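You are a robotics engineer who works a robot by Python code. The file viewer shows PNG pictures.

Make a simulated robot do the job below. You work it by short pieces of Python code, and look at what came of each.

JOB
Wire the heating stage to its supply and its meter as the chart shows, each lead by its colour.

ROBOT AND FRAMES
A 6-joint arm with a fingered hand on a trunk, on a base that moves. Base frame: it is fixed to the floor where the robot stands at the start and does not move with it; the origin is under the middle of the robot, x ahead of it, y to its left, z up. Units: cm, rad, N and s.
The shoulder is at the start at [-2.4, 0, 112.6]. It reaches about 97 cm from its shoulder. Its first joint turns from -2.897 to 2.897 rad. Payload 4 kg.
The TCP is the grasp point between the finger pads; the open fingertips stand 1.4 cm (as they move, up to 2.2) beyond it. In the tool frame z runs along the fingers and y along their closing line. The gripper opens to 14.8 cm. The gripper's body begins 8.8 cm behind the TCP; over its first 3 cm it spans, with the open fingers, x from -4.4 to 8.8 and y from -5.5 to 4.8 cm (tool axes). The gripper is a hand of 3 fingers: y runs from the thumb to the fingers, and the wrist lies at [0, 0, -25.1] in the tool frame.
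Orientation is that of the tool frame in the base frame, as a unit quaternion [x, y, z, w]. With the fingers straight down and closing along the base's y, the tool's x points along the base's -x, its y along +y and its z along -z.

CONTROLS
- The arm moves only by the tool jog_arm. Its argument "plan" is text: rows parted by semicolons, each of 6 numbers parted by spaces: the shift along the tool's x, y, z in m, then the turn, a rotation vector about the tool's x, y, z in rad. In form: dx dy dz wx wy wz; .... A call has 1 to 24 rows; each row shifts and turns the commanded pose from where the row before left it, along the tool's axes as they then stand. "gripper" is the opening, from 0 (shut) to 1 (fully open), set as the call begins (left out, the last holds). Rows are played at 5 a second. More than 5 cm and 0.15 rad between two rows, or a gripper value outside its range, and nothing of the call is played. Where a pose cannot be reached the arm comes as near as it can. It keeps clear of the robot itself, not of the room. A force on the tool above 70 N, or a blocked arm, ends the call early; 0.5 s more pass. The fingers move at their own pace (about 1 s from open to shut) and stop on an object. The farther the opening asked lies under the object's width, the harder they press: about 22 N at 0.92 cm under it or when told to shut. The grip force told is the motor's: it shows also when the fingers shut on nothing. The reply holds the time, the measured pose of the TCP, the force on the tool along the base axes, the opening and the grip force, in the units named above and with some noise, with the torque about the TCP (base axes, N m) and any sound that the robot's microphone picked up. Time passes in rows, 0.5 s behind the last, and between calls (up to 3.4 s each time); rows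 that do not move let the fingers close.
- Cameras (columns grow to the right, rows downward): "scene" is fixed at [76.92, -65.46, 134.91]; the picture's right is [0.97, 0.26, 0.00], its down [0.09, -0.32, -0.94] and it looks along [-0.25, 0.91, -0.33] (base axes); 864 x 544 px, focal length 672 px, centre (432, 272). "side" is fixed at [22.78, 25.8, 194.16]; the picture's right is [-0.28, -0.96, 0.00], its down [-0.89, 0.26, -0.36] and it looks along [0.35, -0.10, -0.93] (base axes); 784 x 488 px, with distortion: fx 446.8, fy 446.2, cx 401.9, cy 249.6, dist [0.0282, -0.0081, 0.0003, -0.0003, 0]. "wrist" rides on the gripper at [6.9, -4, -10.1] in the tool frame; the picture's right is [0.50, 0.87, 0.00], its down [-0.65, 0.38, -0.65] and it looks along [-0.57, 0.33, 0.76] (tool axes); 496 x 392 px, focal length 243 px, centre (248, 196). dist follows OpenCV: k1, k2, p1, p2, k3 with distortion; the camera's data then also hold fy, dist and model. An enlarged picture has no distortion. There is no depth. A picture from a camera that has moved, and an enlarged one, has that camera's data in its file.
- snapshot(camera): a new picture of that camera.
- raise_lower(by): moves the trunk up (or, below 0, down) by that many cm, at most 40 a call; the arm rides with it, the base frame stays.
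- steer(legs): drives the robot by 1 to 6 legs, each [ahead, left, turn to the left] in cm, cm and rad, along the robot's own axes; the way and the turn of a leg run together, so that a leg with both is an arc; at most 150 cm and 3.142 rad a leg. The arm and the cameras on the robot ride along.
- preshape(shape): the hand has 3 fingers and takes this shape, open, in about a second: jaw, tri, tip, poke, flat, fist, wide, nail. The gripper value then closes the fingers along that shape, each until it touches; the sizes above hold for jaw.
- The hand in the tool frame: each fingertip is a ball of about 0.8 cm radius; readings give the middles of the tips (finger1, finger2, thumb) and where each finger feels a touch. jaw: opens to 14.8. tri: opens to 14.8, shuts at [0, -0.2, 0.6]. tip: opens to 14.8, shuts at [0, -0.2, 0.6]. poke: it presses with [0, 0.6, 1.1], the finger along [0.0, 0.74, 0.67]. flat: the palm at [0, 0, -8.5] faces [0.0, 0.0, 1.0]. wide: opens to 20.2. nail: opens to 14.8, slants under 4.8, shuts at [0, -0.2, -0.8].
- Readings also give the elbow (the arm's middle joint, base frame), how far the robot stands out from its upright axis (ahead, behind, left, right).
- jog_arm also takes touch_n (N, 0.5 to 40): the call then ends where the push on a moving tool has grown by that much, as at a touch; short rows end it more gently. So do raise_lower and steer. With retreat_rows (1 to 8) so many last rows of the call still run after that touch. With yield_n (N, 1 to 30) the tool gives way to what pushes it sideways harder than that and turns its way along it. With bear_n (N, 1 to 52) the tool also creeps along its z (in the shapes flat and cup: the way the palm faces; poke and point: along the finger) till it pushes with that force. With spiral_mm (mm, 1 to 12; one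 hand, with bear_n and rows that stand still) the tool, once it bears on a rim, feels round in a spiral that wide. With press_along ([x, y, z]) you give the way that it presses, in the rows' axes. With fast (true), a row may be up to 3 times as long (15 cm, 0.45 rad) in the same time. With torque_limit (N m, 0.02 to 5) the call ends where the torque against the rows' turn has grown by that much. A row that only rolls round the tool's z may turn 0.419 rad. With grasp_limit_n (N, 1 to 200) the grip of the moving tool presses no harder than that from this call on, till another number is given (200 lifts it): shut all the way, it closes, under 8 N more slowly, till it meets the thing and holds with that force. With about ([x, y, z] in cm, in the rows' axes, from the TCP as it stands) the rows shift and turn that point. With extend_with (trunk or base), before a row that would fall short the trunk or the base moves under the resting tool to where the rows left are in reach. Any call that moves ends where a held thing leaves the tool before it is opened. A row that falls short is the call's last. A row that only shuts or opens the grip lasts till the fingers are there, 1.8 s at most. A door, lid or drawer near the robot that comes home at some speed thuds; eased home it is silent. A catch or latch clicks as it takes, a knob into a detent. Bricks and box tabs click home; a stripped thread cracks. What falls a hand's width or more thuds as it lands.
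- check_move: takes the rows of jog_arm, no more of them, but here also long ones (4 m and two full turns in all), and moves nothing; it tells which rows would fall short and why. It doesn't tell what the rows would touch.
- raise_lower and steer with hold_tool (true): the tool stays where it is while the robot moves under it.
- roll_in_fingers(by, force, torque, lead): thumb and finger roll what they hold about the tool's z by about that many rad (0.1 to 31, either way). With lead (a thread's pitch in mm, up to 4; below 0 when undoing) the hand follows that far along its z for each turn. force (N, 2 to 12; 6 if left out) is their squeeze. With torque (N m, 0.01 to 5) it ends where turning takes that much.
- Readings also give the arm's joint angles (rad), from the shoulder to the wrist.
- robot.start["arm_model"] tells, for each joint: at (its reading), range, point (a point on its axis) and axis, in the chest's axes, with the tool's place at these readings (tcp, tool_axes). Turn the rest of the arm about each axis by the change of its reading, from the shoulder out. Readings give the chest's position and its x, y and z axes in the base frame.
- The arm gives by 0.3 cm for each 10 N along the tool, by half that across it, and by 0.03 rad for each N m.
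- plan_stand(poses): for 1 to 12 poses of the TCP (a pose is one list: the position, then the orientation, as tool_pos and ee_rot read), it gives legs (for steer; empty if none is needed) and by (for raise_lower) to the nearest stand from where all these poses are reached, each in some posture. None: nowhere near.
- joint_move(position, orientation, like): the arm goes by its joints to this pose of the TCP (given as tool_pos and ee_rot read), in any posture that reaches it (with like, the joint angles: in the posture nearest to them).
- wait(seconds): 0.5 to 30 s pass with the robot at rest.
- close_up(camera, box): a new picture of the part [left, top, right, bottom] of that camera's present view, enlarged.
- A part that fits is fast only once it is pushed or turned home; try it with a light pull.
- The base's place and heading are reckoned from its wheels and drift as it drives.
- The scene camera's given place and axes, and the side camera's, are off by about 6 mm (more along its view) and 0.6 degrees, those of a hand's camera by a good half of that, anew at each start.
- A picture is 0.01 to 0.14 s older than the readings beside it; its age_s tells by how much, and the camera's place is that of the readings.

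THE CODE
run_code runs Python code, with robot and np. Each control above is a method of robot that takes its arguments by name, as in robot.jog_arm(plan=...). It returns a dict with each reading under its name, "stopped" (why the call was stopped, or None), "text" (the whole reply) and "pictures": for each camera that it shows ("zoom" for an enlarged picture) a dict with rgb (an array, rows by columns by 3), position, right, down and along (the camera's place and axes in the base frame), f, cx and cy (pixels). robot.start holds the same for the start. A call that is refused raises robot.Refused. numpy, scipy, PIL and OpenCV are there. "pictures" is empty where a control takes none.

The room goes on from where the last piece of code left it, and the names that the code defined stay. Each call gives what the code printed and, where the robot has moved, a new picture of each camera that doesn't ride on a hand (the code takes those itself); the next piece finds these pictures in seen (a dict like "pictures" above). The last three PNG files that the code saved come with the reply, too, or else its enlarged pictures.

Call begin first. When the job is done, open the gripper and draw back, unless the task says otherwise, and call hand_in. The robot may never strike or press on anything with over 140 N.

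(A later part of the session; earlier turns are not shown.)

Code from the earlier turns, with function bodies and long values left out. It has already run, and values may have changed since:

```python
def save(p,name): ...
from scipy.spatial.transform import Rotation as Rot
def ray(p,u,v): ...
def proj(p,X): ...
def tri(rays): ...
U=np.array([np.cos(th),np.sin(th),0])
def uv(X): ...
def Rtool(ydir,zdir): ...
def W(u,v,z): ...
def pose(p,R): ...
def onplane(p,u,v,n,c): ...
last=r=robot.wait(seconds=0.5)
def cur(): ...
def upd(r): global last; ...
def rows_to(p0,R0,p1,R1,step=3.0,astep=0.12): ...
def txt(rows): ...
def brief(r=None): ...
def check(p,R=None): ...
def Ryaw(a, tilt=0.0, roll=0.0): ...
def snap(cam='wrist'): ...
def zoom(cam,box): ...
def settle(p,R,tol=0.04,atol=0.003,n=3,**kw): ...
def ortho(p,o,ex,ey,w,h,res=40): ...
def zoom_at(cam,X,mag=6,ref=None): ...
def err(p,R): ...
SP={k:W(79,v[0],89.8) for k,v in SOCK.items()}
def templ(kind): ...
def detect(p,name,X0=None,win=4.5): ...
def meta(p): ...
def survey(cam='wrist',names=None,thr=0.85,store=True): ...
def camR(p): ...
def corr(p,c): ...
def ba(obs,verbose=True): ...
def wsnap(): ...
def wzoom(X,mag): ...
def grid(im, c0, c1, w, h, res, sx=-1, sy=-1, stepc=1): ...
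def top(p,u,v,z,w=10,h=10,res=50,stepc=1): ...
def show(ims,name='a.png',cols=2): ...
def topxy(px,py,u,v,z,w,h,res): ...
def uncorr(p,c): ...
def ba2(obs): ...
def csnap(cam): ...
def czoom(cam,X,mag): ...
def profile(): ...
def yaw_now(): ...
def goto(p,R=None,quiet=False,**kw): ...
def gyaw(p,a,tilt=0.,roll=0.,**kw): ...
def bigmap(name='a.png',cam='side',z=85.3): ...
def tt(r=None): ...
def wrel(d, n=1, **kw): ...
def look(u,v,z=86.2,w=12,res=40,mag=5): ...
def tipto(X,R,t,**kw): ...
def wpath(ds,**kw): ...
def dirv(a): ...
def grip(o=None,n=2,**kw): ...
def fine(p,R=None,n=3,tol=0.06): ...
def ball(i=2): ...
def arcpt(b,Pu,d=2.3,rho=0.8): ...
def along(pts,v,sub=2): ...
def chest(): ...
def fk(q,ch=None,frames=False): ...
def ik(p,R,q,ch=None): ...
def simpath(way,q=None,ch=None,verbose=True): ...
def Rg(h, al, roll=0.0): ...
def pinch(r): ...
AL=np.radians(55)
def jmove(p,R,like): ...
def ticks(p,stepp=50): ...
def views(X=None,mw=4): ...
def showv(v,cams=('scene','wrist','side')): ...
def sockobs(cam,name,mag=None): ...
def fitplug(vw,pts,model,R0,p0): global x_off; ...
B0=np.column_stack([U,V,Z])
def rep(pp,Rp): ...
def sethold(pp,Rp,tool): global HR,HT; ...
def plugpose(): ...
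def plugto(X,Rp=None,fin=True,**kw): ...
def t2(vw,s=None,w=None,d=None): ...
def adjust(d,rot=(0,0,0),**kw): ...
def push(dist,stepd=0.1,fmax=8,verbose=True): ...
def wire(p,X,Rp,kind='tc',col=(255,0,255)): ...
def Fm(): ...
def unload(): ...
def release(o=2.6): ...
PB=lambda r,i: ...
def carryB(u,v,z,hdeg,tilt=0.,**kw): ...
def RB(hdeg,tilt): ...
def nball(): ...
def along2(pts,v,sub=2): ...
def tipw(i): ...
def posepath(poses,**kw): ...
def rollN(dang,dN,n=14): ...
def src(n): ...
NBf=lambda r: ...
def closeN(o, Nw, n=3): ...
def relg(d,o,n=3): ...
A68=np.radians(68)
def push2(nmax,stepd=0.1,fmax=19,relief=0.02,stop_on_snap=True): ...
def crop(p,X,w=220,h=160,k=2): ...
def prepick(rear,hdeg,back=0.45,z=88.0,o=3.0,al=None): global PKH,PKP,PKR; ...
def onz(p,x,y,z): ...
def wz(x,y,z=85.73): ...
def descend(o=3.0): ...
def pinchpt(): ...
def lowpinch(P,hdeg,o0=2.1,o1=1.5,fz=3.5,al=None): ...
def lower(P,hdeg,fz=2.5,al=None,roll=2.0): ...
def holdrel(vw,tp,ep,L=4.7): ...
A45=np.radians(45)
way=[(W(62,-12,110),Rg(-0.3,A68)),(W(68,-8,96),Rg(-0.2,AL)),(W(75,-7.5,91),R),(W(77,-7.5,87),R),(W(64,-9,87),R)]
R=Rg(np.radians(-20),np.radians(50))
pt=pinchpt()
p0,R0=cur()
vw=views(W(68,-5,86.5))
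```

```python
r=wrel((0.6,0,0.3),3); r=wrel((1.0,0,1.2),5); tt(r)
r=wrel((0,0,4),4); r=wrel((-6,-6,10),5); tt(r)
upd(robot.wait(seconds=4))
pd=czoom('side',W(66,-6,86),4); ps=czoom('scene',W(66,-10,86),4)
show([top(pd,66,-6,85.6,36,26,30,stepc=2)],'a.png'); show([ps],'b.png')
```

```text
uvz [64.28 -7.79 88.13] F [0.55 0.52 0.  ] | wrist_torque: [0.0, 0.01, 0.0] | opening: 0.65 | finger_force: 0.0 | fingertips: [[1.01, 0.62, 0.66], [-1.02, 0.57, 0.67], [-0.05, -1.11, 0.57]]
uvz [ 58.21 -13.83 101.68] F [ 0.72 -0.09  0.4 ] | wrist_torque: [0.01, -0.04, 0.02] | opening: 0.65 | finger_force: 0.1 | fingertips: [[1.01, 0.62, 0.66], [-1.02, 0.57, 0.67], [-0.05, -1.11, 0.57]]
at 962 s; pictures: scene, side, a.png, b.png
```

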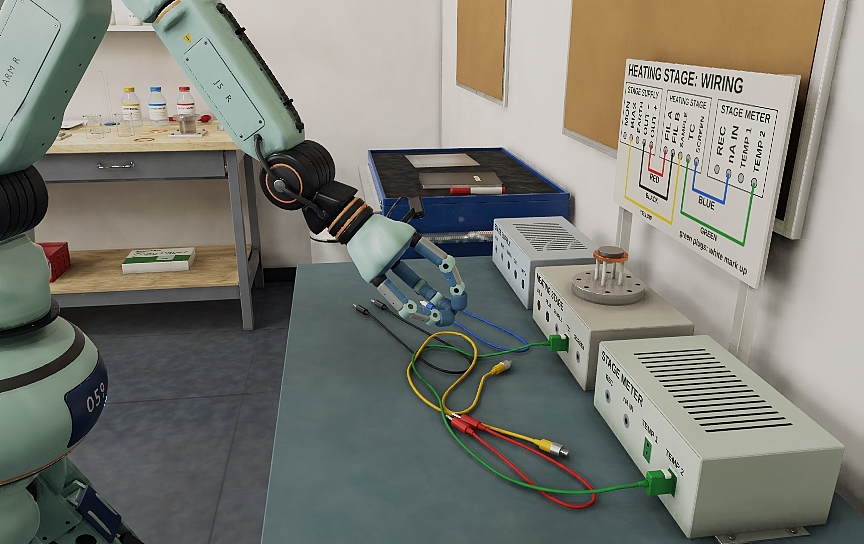

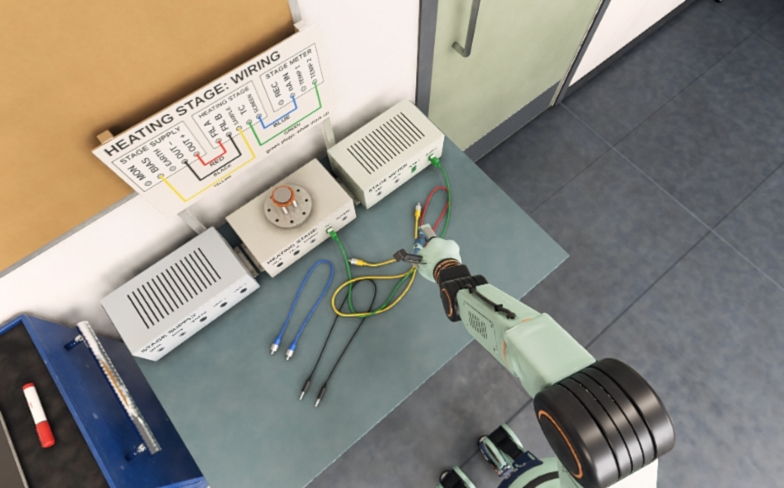

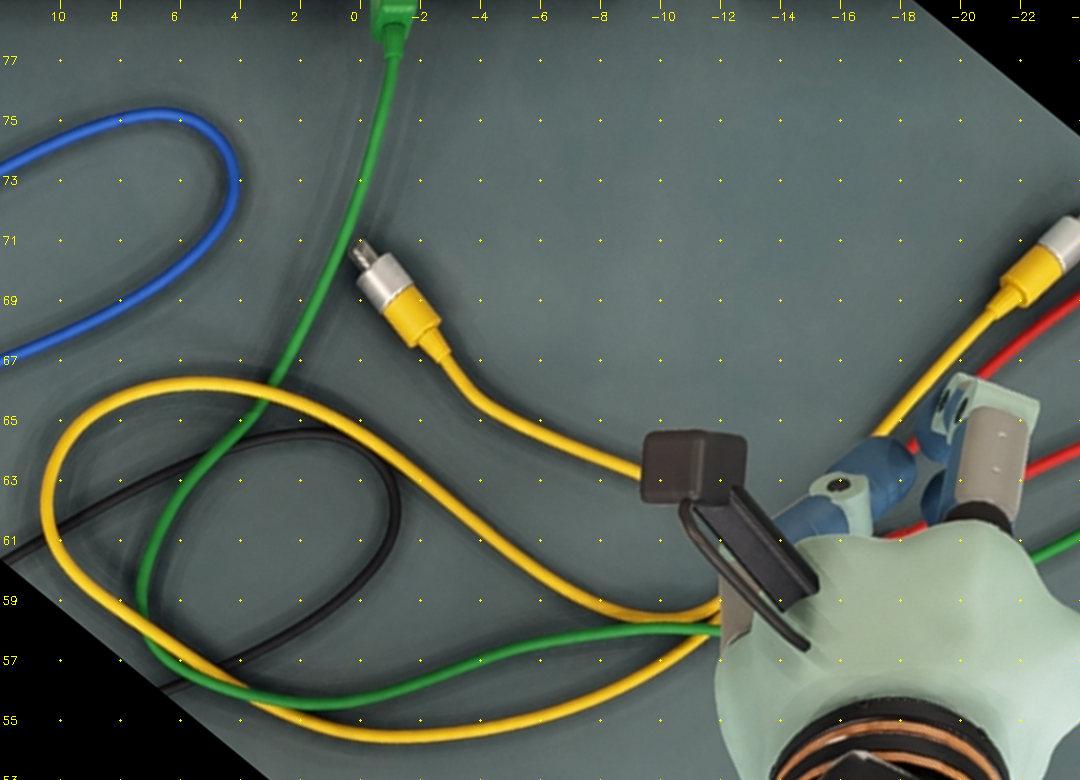

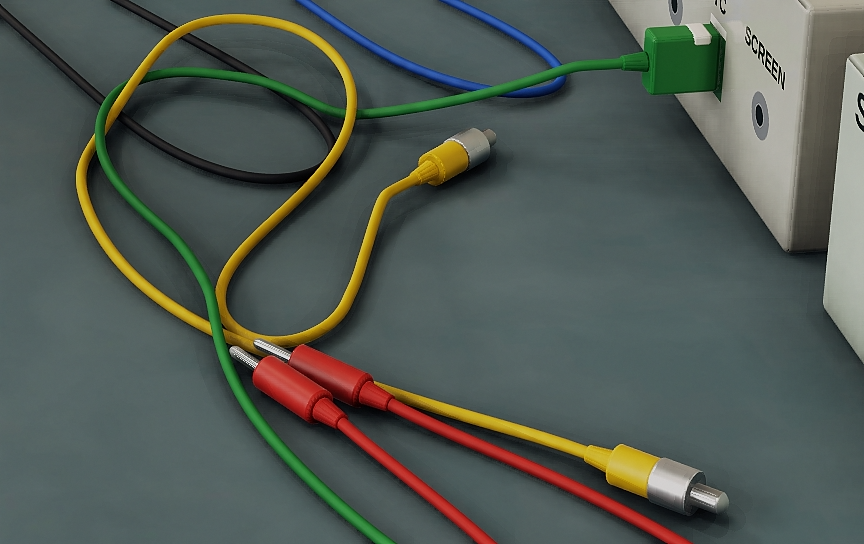

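```python
def above(P,hdeg,z=90,o=1.8,al=None,roll=2.0):
    al=AL if al is None else al
    R=Rg(np.radians(hdeg),al,np.radians(roll))
    if abs(last['opening']-o)<0.5: grip(o+1.0,2)
    grip(o,4); pt=pinchpt()
    X=W(P[0],P[1],z)-R@pt
    q,ok=simpath([(X+W(0,0,5),R),(X,R),(X-W(0,0,z-85.8),R)])
    if not ok: print('NOT OK'); return
    goto(X+W(0,0,5),R,step=2.5,astep=0.1,quiet=True); goto(X,R,step=1.0,quiet=True,touch_n=4); tt()
def along(tip,hdeg,d):
    h=np.radians(hdeg); return np.array(tip[:2])-d*np.array([np.cos(h),np.sin(h)])
P=along((70.85,0.15),38.3,3.25); print(P)
above(P,38.3,z=88.5)
vw=views(W(*P,86)); showv(vw,cams=('scene','wrist'))
```

```text
[68.3  -1.86]
[68.34 -1.94 94.5 ] q [ 0.31  0.81  1.52 -1.59 -0.8   1.99] maxstep 0.27 min|q6| 0.31 
[68.34 -1.94 89.5 ] q [ 0.31  0.91  1.49 -1.52 -0.8   1.89] maxstep 0.05 min|q6| 0.80 
[68.34 -1.94 86.8 ] q [ 0.31  0.96  1.47 -1.49 -0.8   1.84] maxstep 0.03 min|q6| 0.80 
uvz [68.46 -2.07 89.45] F [ 0.77 -0.99 -0.9 ] | wrist_torque: [0.01, -0.01, 0.01] | opening: 1.81 | finger_force: 0.0 | fingertips: [[1.54, 0.9, 0.54], [-1.44, 0.76, 0.64], [0.08, -1.66, 0.53]]
at 969 s; pictures: scene, side, a.png, b.png
```

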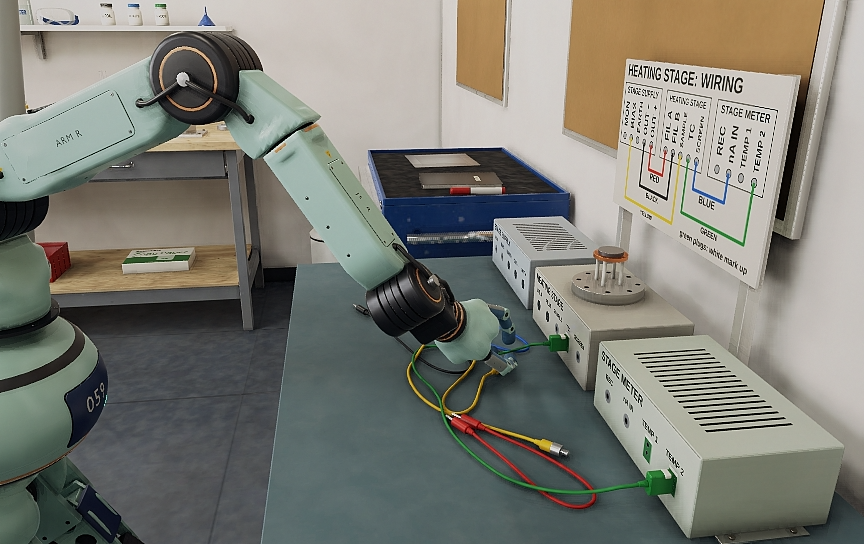

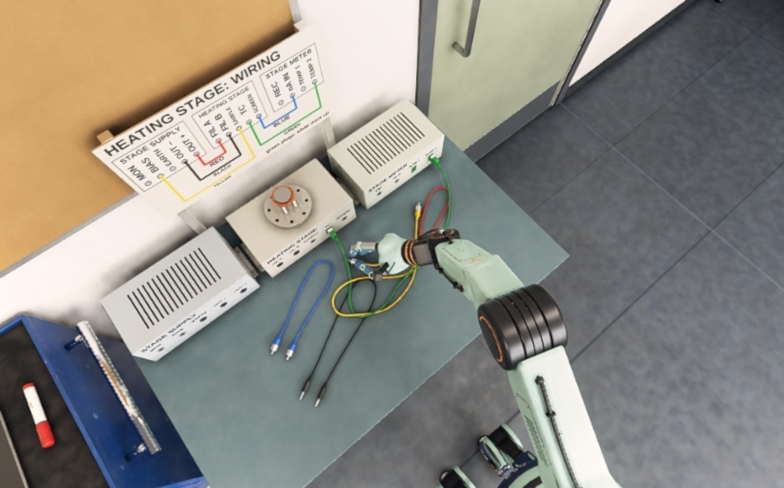

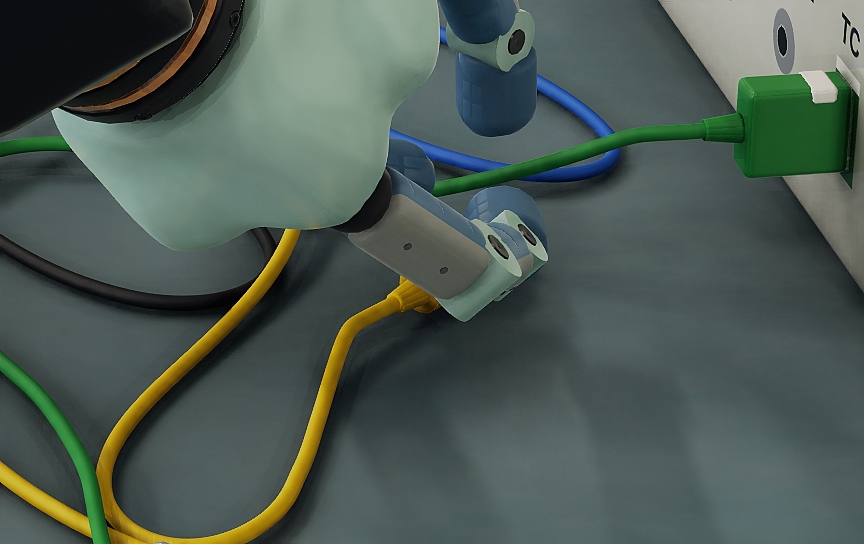

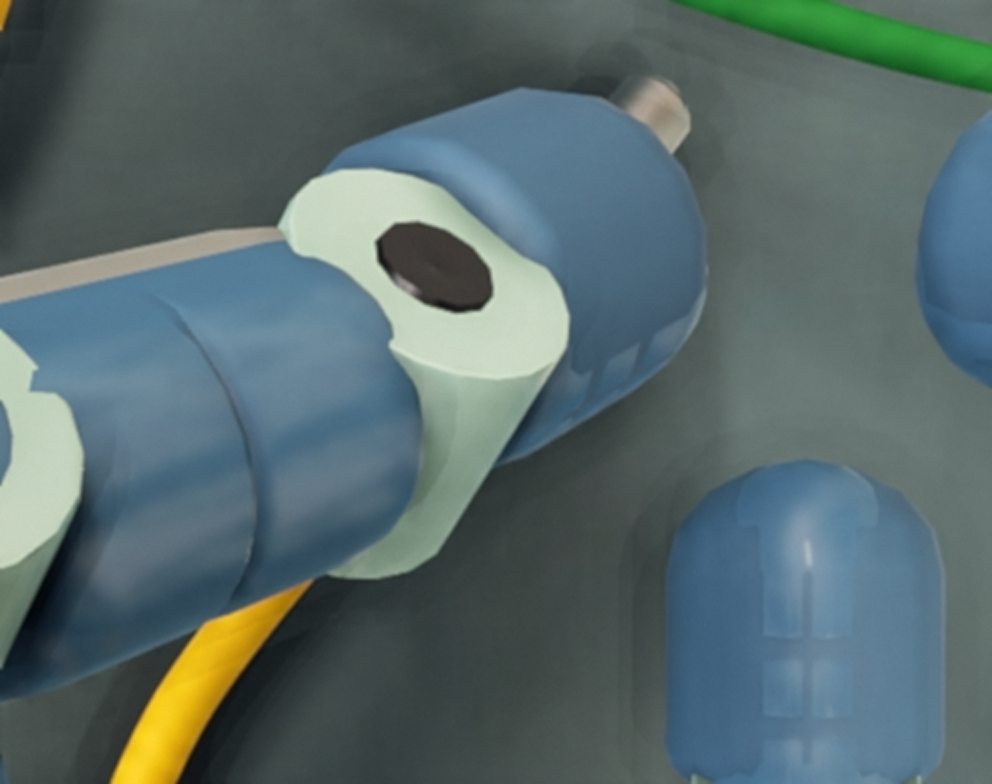

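```python
t=wz(662,103,85.6); print(t, onz(vw['scene'],392,301,85.65))
P2=along(t,38.3,3.15); print(P,P2)
lower((P+P2)/2,38.3)
vw=views(); showv(vw,cams=('scene','wrist'))
```

```text
[70.67  0.32 85.6 ] [67.05 -2.58 85.65]
[68.3  -1.86] [68.2  -1.63]
uvz [68.22 -1.85 87.06] F [ 0.54 -0.01  0.  ] | wrist_torque: [-0.01, -0.02, -0.01] | opening: 1.81 | finger_force: 0.0 | fingertips: [[1.54, 0.9, 0.54], [-1.44, 0.76, 0.64], [0.08, -1.66, 0.53]]
at [array([69.41, -0.99, 88.21]), array([69.07, -2.89, 85.93]), array([67.29, -0.67, 86.19])]
uvz [68.3  -1.89 86.8 ] F [-0.34 -0.76  5.49] | wrist_torque: [-0.04, -0.02, -0.05] | opening: 1.77 | finger_force: 0.0 | fingertips: [[1.54, 0.9, 0.54], [-1.38, 0.84, 0.57], [-0.03, -1.74, 0.62]] | touch: [-, [-2.13, 0.72, 1.12], [-0.56, -1.84, 1.4]]
down [array([69.48, -1.01, 87.95]), array([69.17, -2.97, 85.79]), array([67.35, -0.69, 85.76])]
at 980 s; pictures: scene, side, a.png, b.png
```

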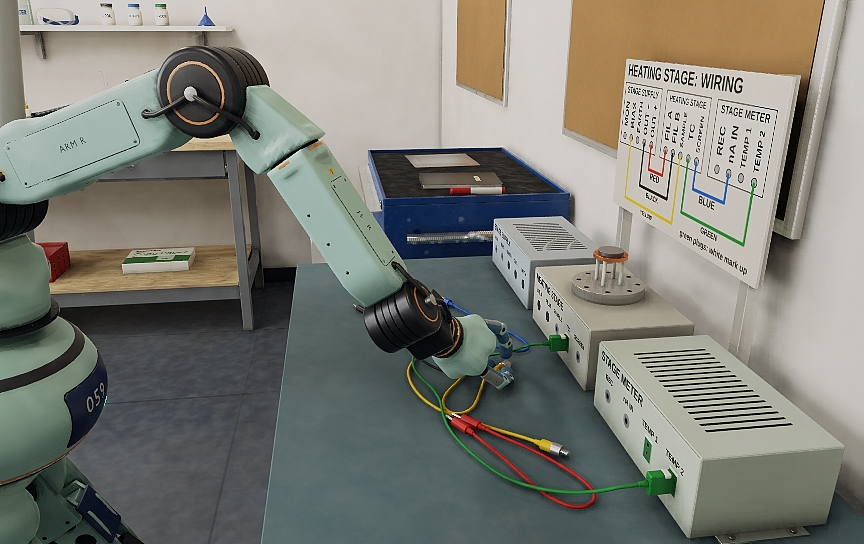

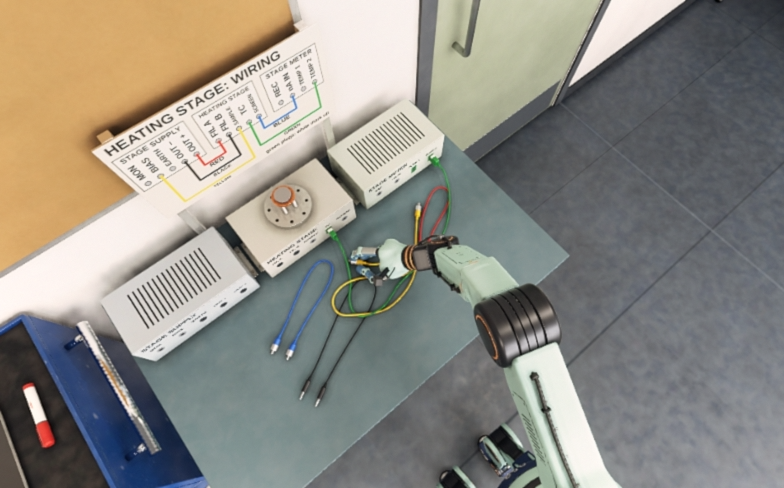

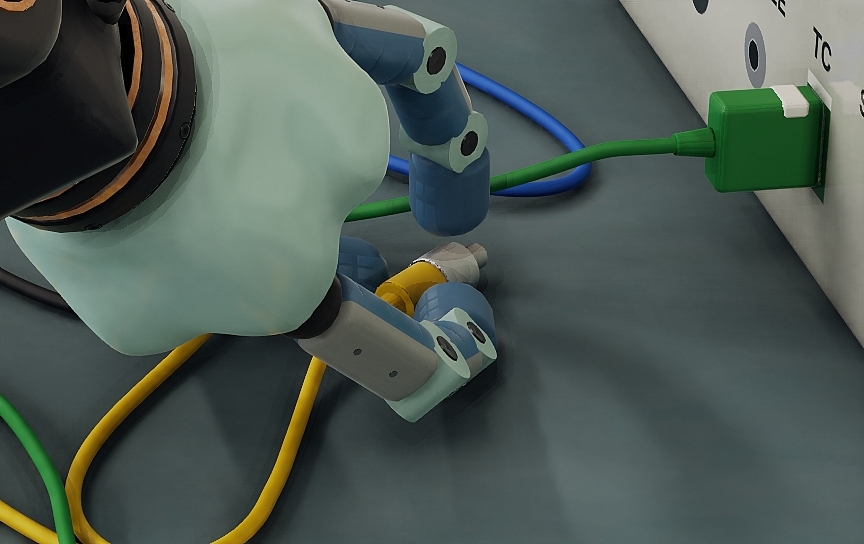

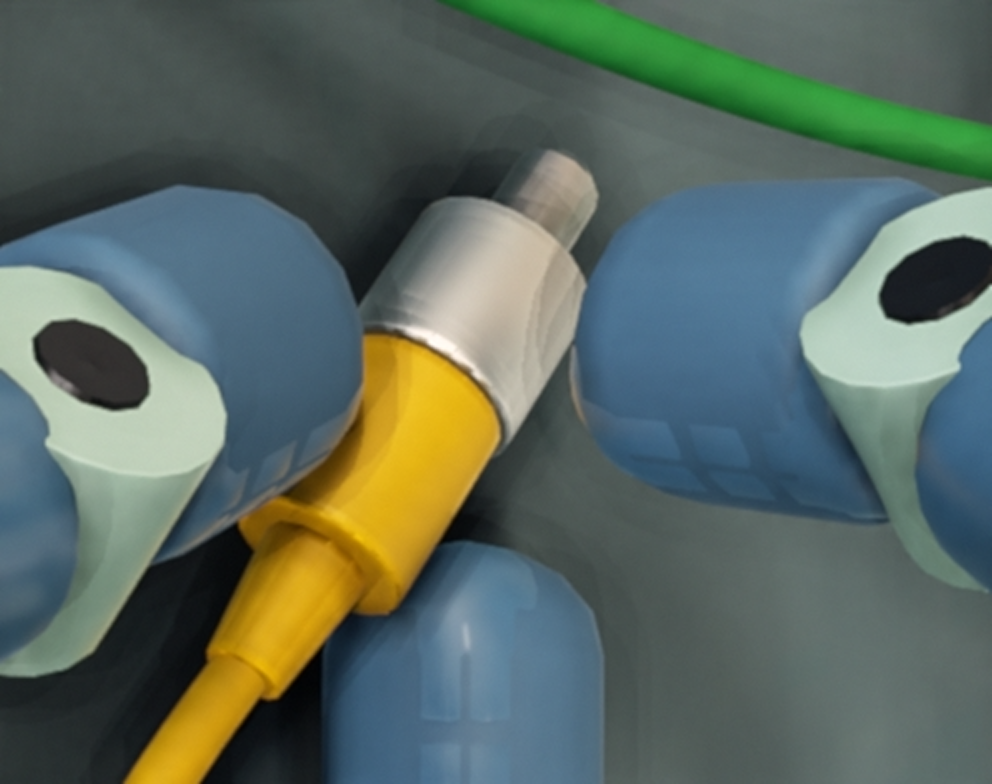

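```python
def nip(o2=1.1):
    relg((0,0,-0.03),1.42,2)
    r=wrel((0,0,0.5),4); 
    grip(o2,3); tt()
def held():
    t=[l for l in last['text'].split('\n') if l.startswith('touch')]
    return bool(t) and t[0].count('[')>=3
nip()
r=wrel((-1.2,-0.8,1.5),5); tt(r)
if held():
    r=wrel((-0.5,0,3),5); tt(r)
    vw=views(); showv(vw,cams=('scene','wrist'))
```

```text
uvz [68.3  -1.87 86.74] F [0.04 0.85 3.5 ] | wrist_torque: [0.0, 0.02, -0.04] | opening: 1.54 | finger_force: 3.6 | fingertips: [[0.79, 0.46, 0.33], [-1.11, 0.78, 0.46], [0.01, -1.36, 0.48]] | touch: [-, [-0.91, 0.18, 0.54], [-0.39, -1.23, 1.05]]
    [array([68.95, -1.39, 87.3 ]), array([69.09, -2.79, 85.97]), array([67.56, -0.91, 85.96])]
uvz [68.15 -1.87 87.09] F [-0.14 -0.14 -0.32] | wrist_torque: [0.03, -0.03, 0.01] | opening: 1.29 | finger_force: 2.7 | fingertips: [[0.65, 0.37, 0.31], [-1.09, 0.72, 0.61], [-0.04, -1.44, 0.59]] | touch: [-, [-0.93, 0.18, 0.67], [-0.42, -1.03, 0.62]]
uvz [67.08 -2.71 88.53] F [-0.03 -0.32 -1.1 ] | wrist_torque: [-0.02, -0.02, 0.02] | opening: 1.29 | finger_force: 2.8 | fingertips: [[0.85, 0.5, 0.43], [-1.24, 0.71, 0.5], [-0.01, -1.36, 0.63]] | touch: [-, [-1.02, 0.1, 0.62], [-0.46, -1.01, 0.7]]
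uvz [66.42 -2.75 91.83] F [-0.09  0.04 -0.2 ] | wrist_torque: [0.03, 0.01, -0.03] | opening: 1.29 | finger_force: 2.9 | fingertips: [[0.85, 0.5, 0.43], [-1.24, 0.71, 0.5], [-0.01, -1.36, 0.63]] | touch: [-, [-0.97, 0.08, 0.6], [-0.41, -1.03, 0.72]]
at 986 s; pictures: scene, side, a.png, b.png
```

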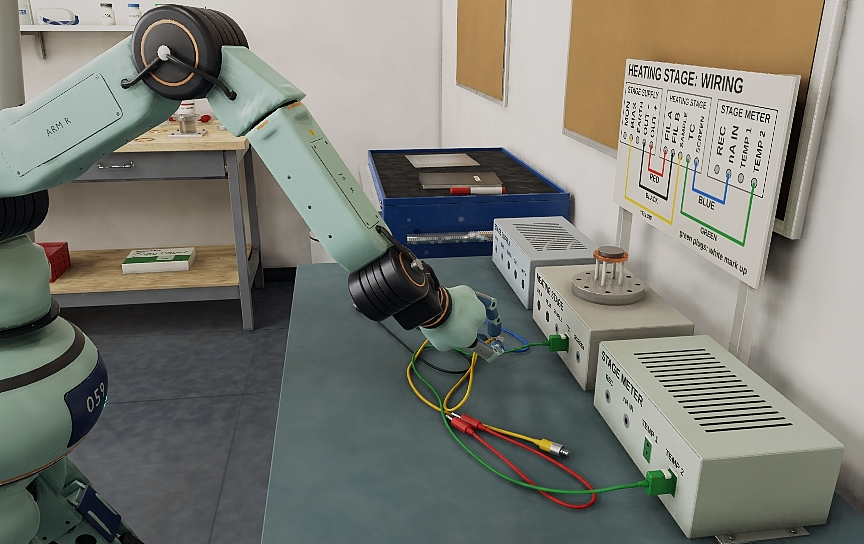

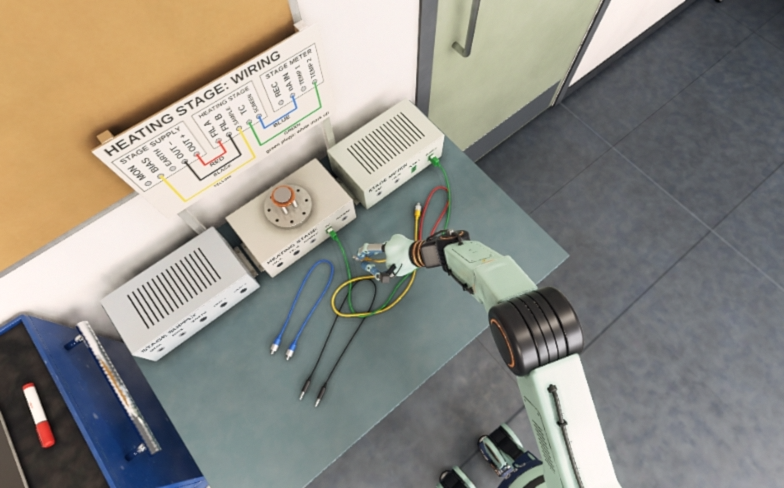

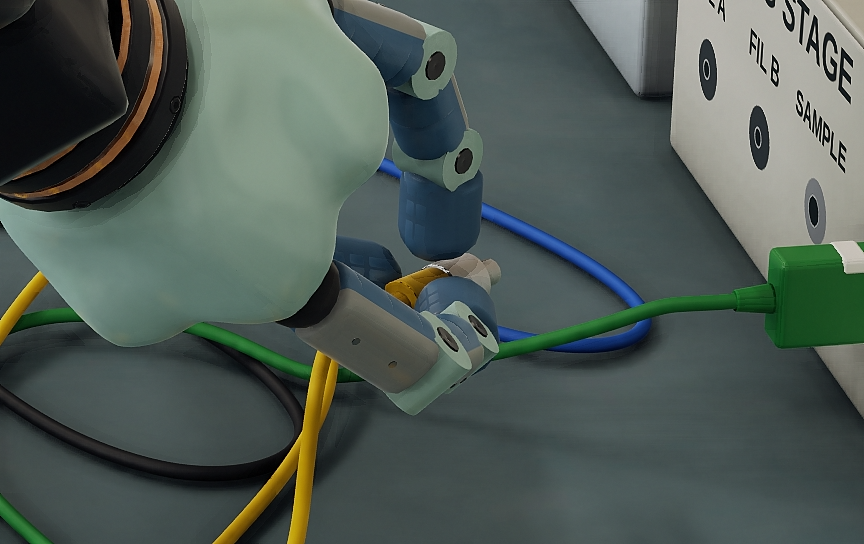

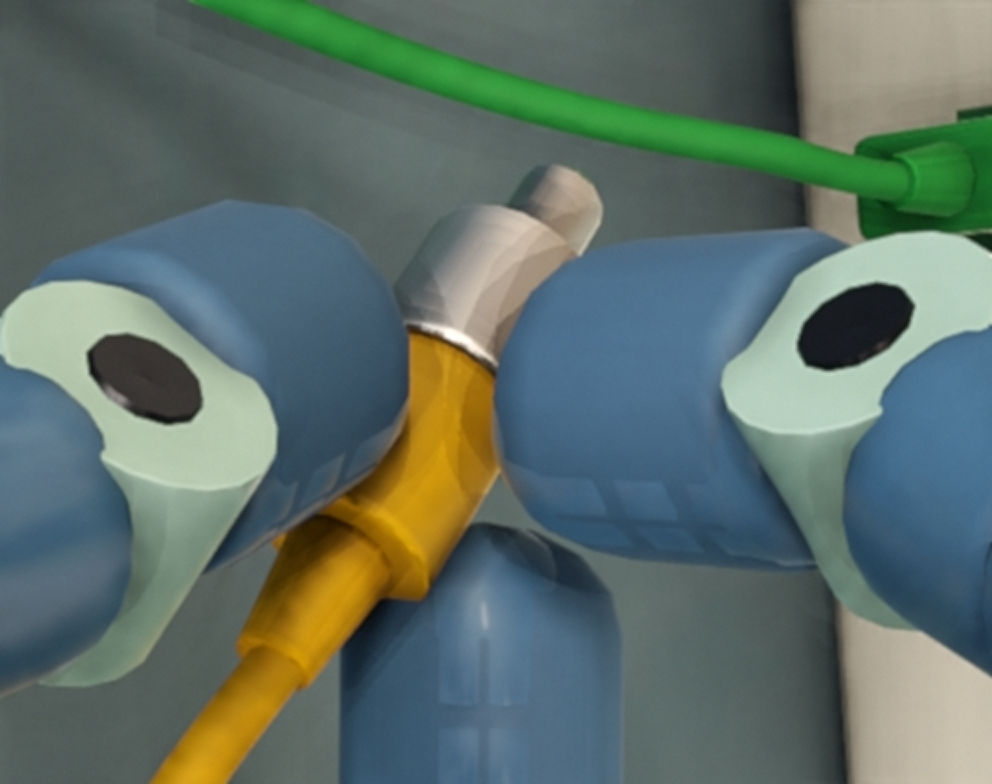

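```python
A62=np.radians(62)
goto(W(68,3,92.5),Rg(0.2,A62),step=0.8,astep=0.05)
if held(): goto(W(72,4.4,90.0),Rg(0,A62),step=0.6,astep=0.04)
tt()
vw=views(); showv(vw)
```

```text
uvz [68.14  2.92 92.15] F(uvz) [ 0.89 -1.47  0.2 ] open 1.34 ff 3.2 stop None
uvz [72.1   4.47 90.18] F(uvz) [ 0.42 -0.29  0.  ] open 1.34 ff 3.2 stop None
uvz [72.1   4.47 90.18] F [ 0.42 -0.29  0.  ] | wrist_torque: [0.0, 0.01, -0.04] | opening: 1.34 | finger_force: 3.2 | fingertips: [[0.85, 0.5, 0.43], [-1.1, 0.72, 0.63], [-0.01, -1.31, 0.53]] | touch: [-, [-0.89, 0.21, 0.63], [-0.42, -0.96, 0.77]]
at 991 s; pictures: scene, side, a.png, b.png, c.png
```

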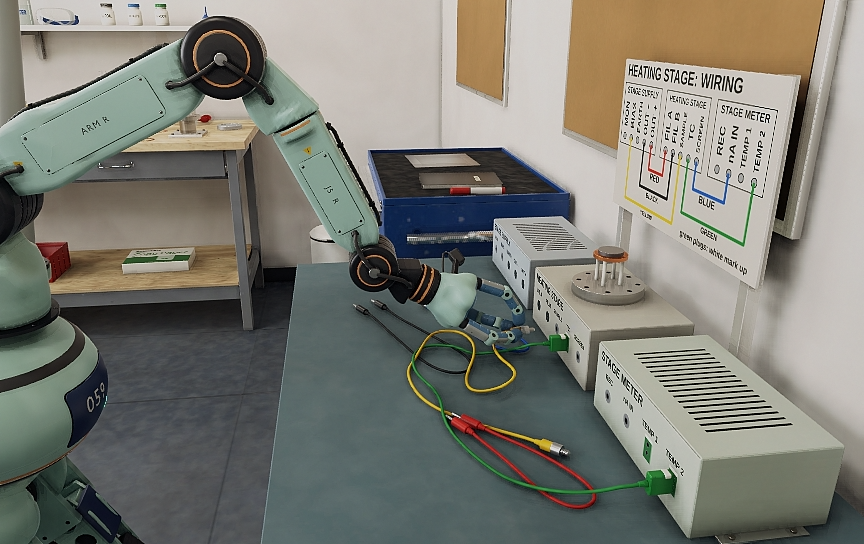

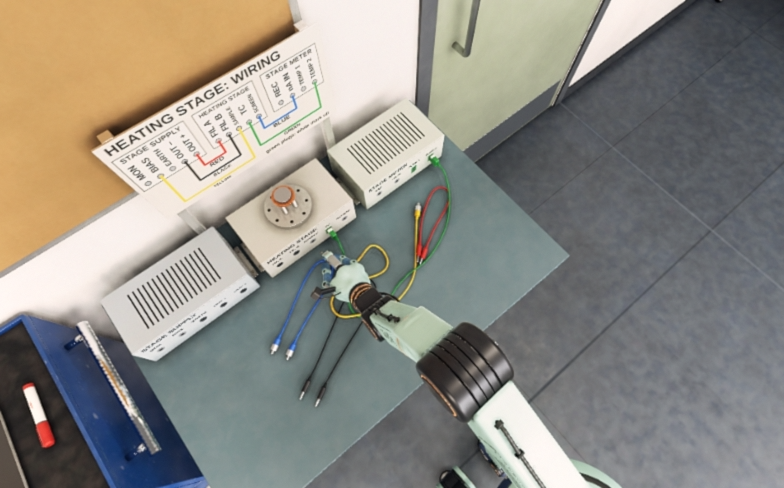

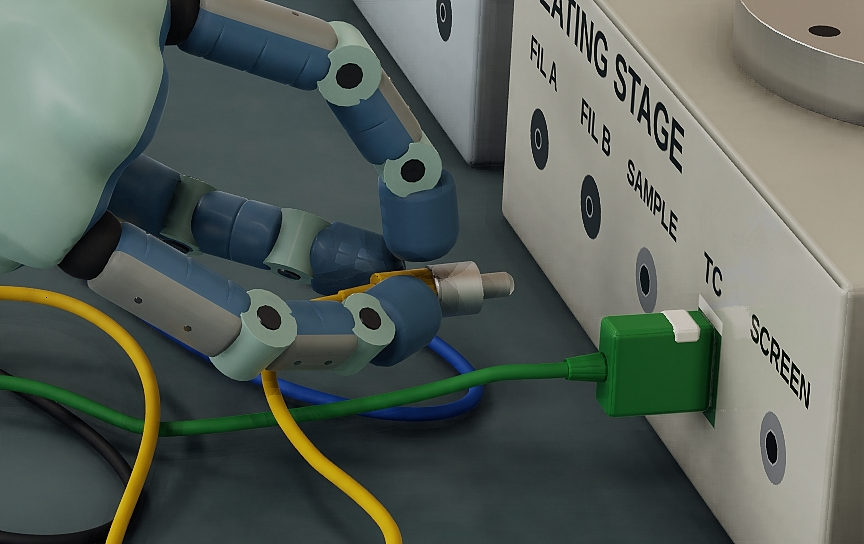

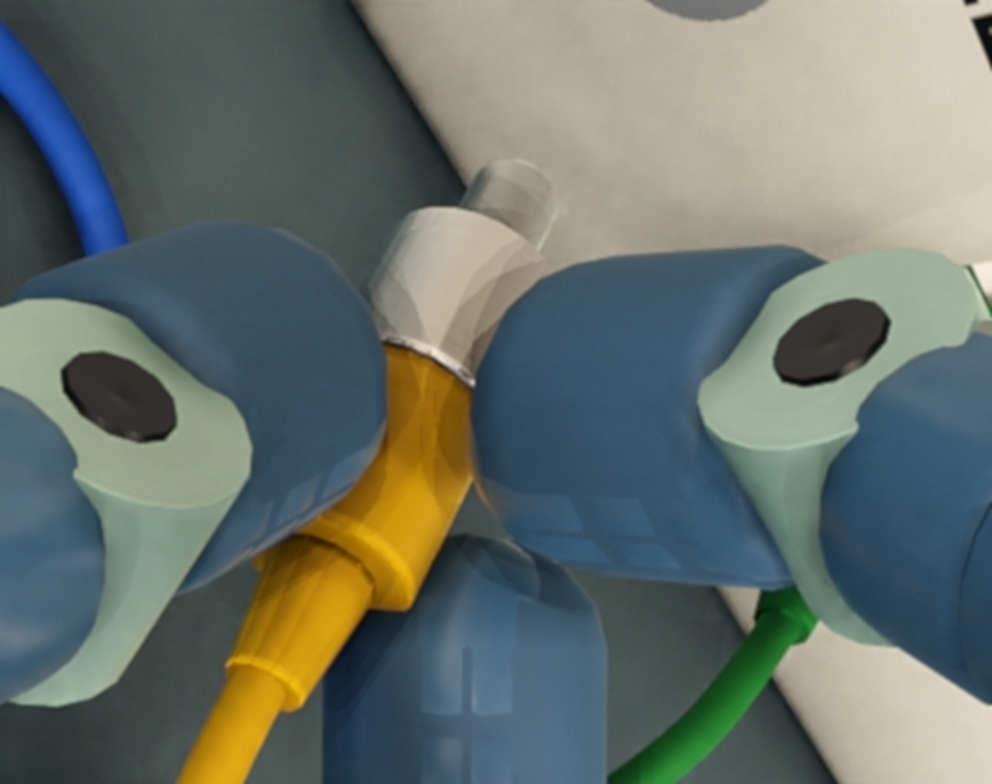

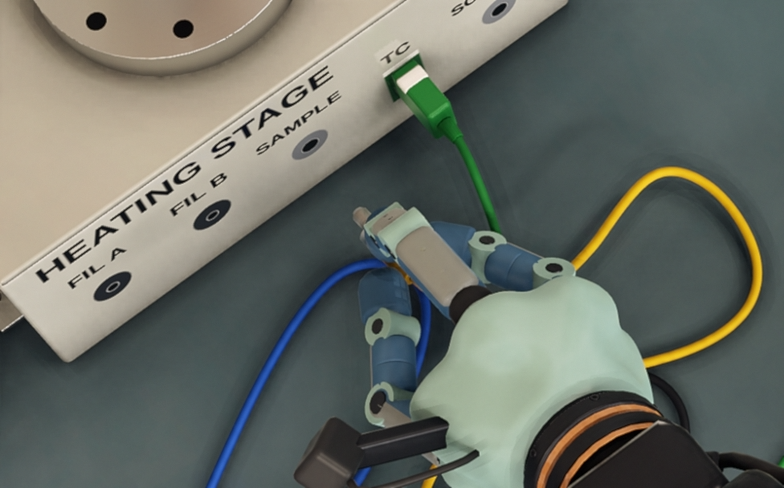

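```python
def axisR(ax):
    ax=ax/np.linalg.norm(ax); c=np.cross(U,ax); s=np.linalg.norm(c)
    return (Rot.from_rotvec(c/s*np.arctan2(s,U@ax)).as_matrix() if s>1e-6 else np.eye(3))@B0
def meas(vw,tip,re,ahead=0.15):
    t,e1=t2(vw,**tip); r,e2=t2(vw,**re); ax=(t-r)/np.linalg.norm(t-r)
    print('tip',uv(t),e1,'re',uv(r),e2,'L',round(np.linalg.norm(t-r),2))
    pp=t+ahead*ax; Rp=axisR(ax); rep(pp,Rp); sethold(pp,Rp,vw['tool']); return pp,Rp
meas(vw,dict(s=(511,284),w=(519,193),d=(359,212)),dict(s=(341,296),w=(268,690)))
print(uv(t2(vw,s=(646,280),d=(309,144))[0]),uv(SP['SAMPLE']))
```

```text
tip [75.66  4.62 88.82] [0.11, 0.12, 0.07] re [70.82  4.44 88.92] [0.13, 0.13] L 4.84
tip [75.81  4.62 88.81] rot(u,v,z) deg [0.   1.22 2.07]
[79.47  4.39 88.88] [79.42  4.39 88.85]
at 991 s; pictures: none, as the robot has not moved
```

```python
S=SP['SAMPLE']
plugto(S-0.7*U,B0,step=0.3,astep=0.02)
tt(); rep(*plugpose())
vw=views(S-1.5*U); showv(vw)
```

```text
uvz [74.82  4.37 90.15] F(uvz) [-0.42  0.29 -0.9 ] open 1.33 ff 3.0 stop None
uvz [75.14  4.28 90.16] F [0.78 0.54 0.4 ] | wrist_torque: [0.0, -0.05, 0.0] | opening: 1.33 | finger_force: 3.2 | fingertips: [[0.85, 0.5, 0.43], [-1.19, 0.68, 0.61], [0.03, -1.47, 0.55]] | touch: [-, [-1.01, 0.12, 0.62], [-0.4, -1.04, 0.51]]
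tip [78.89  4.3  88.89] rot(u,v,z) deg [-0.24 -0.22  0.14]
at 995 s; pictures: scene, side, a.png, b.png, c.png
```

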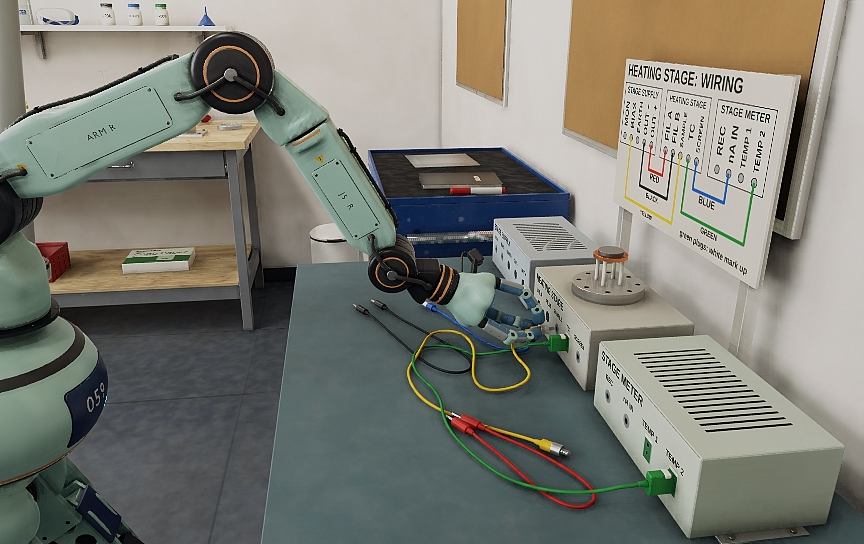

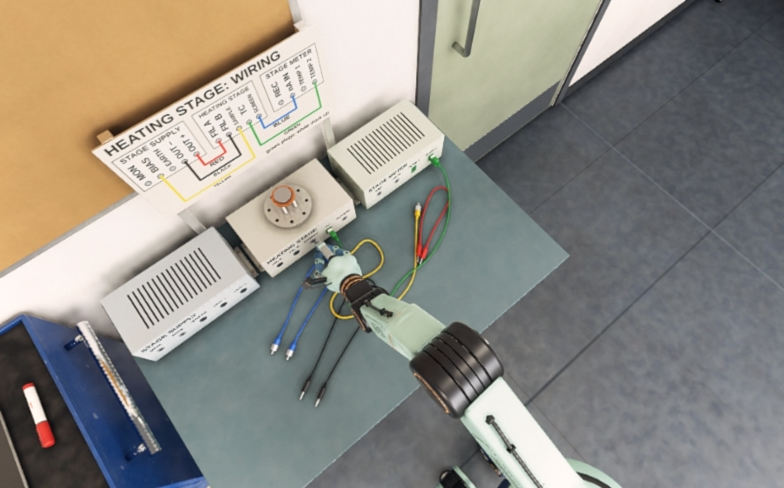

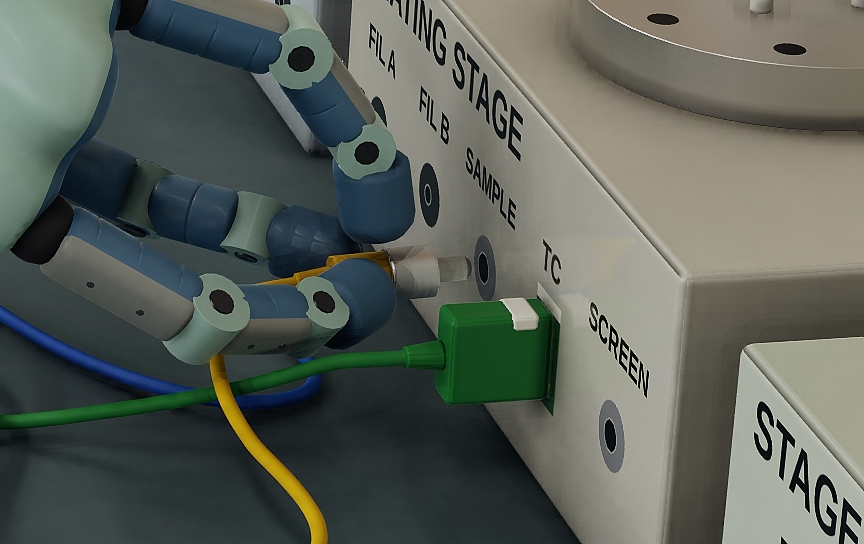

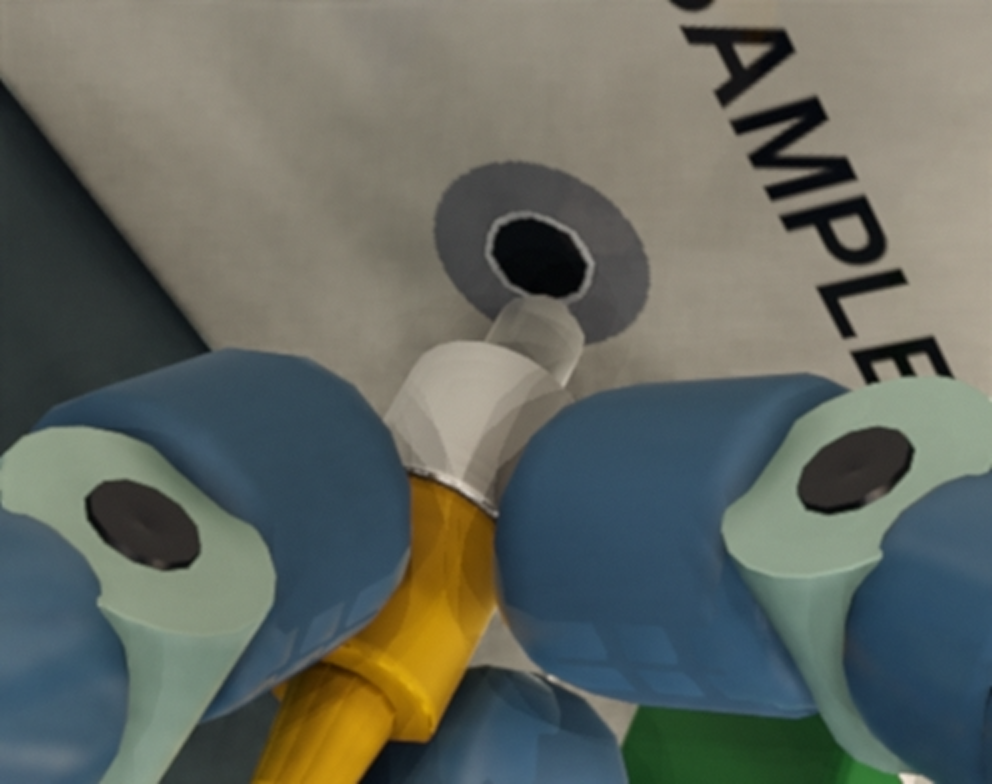

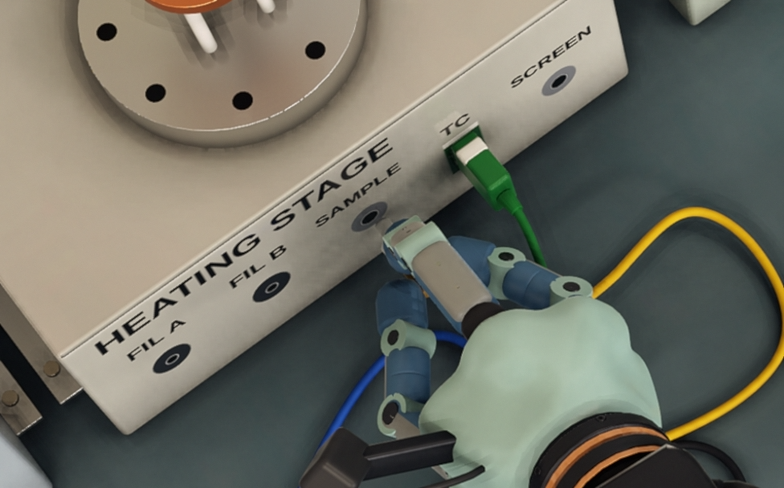

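```python
def off(vw,tip,hole):
    t=t2(vw,**tip)[0]; h=t2(vw,**hole)[0]; d=uv(h-t); print('tip',uv(t),'hole',uv(h),'off',d); return d
d=off(vw,dict(s=(468,268),w=(545,328)),dict(s=(484,268),w=(540,257)))
adjust((0.0,d[1],d[2]))
rep(*plugpose())
vw=views(S-1.5*U); showv(vw,cams=('scene','wrist'))
```

```text
tip [78.88  4.27 88.9 ] hole [79.45  4.55 88.75] off [ 0.56  0.27 -0.15]
uvz [74.97  4.57 90.03] F(uvz) [-0.18  0.08 -0.1 ] open 1.33 ff 3.1 stop None
tip [79.03  4.64 88.64] rot(u,v,z) deg [-0.23 -0.31  0.14]
at 998 s; pictures: scene, side, a.png, b.png
```

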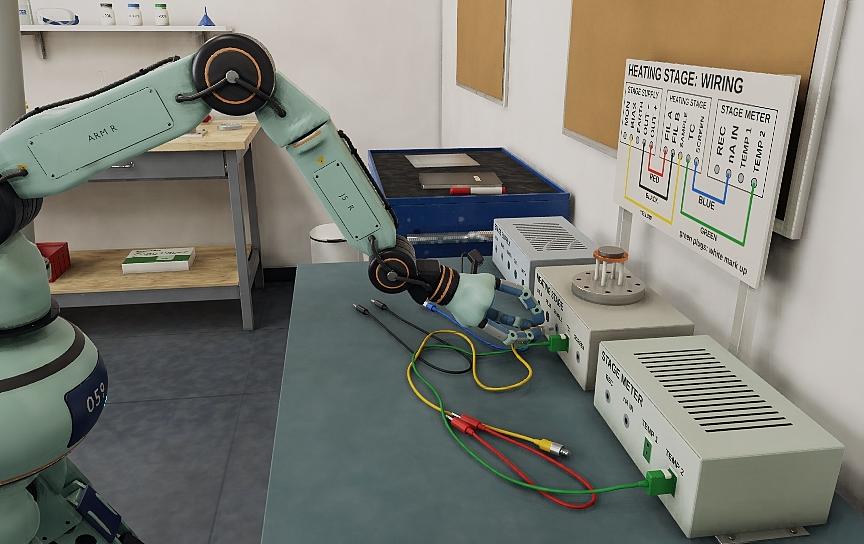

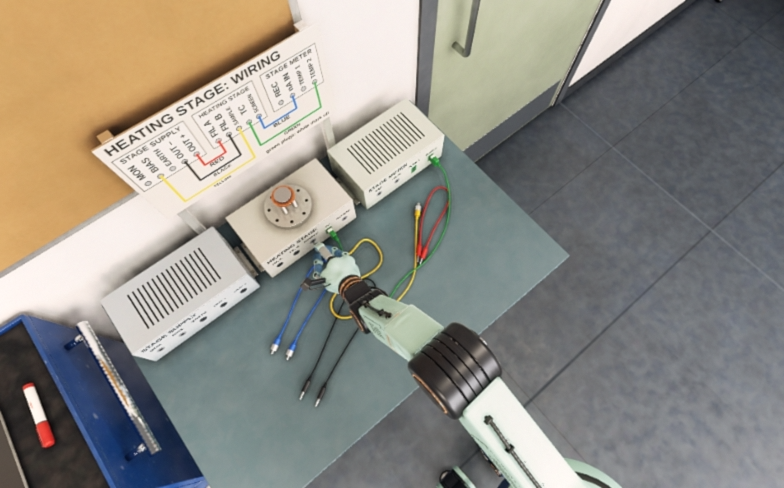

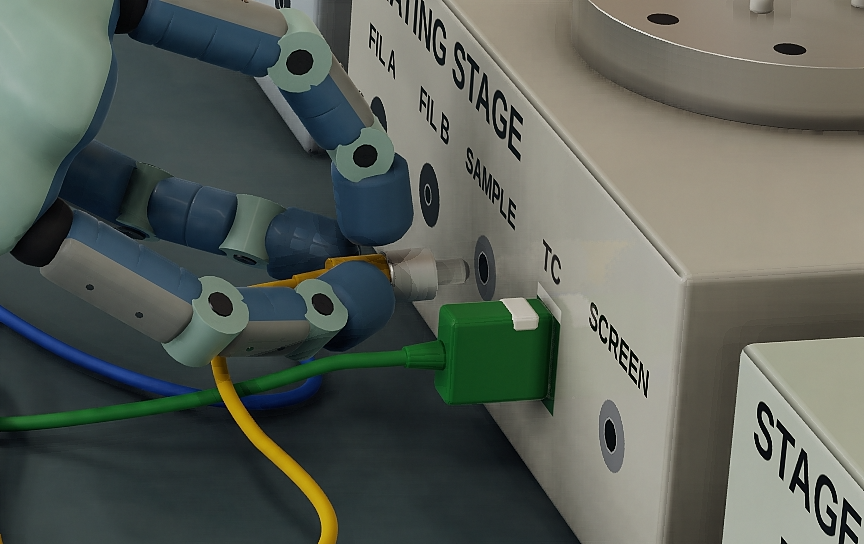

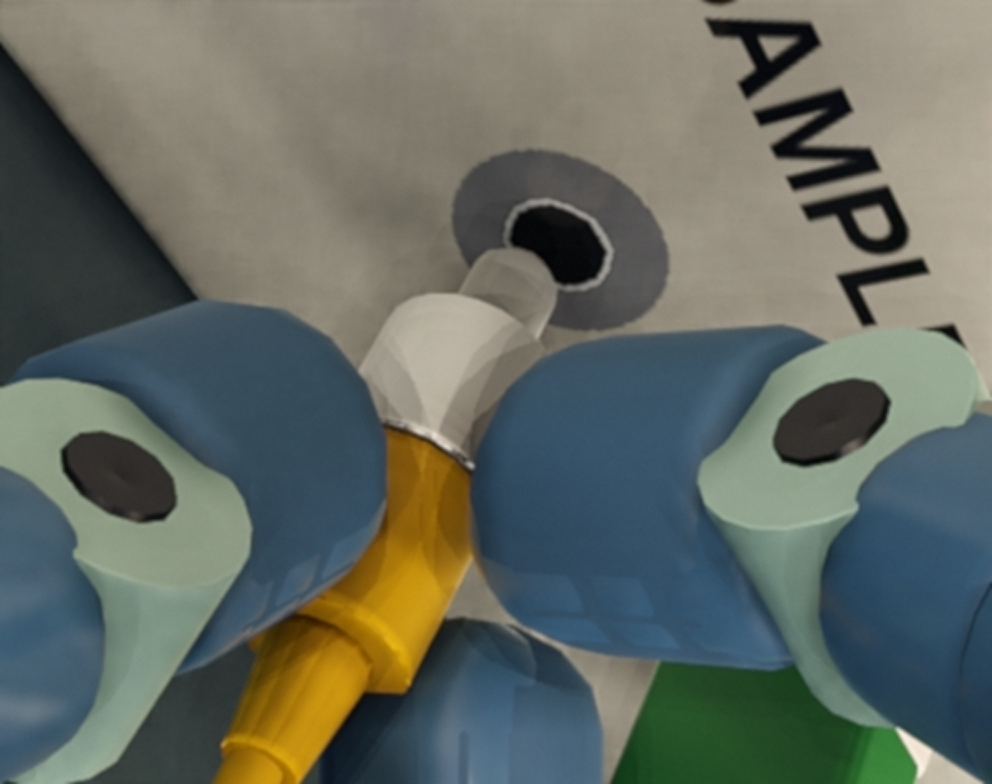

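```python
d=off(vw,dict(s=(465,271),w=(517,282)),dict(s=(484,268),w=(558,245)))
wrel((0.3,d[1],d[2]),2)
push2(12,0.1,2.6,relief=0.02); tt()
vw=views(S-1.5*U); showv(vw,cams=('scene','wrist'))
```

```text
tip [78.96  4.6  88.71] hole [79.47  4.5  88.83] off [ 0.51 -0.1   0.11]
[79.19  4.55 88.77] F [ 0.12 -0.29  0.16] ff 3.5  
[79.18  4.54 88.84] F [-0.2  -0.02 -0.17] ff 3.2  
[79.38  4.37 88.84] F [ 0.16  0.13 -0.06] ff 2.9  
[79.4   4.49 88.82] F [-0.83  0.34 -0.05] ff 2.7  
[79.45  4.48 88.84] F [-1.27  0.12 -0.25] ff 2.4  
[79.64  4.43 88.89] F [-1.66  0.24  0.06] ff 3.3  
[79.72  4.46 88.92] F [-2.68  0.04 -0.07] ff 6.6  
uvz [75.97  4.44 90.19] F [-2.68  0.04 -0.07] | wrist_torque: [-0.01, 0.04, 0.01] | opening: 1.33 | finger_force: 6.6 | fingertips: [[0.42, 0.11, 0.13], [-1.09, 0.77, 0.47], [-0.06, -1.45, 0.44]] | touch: [-, [-0.87, 0.22, 0.52], [-0.31, -0.88, 0.59]]
at 1005 s; pictures: scene, side, a.png, b.png
```

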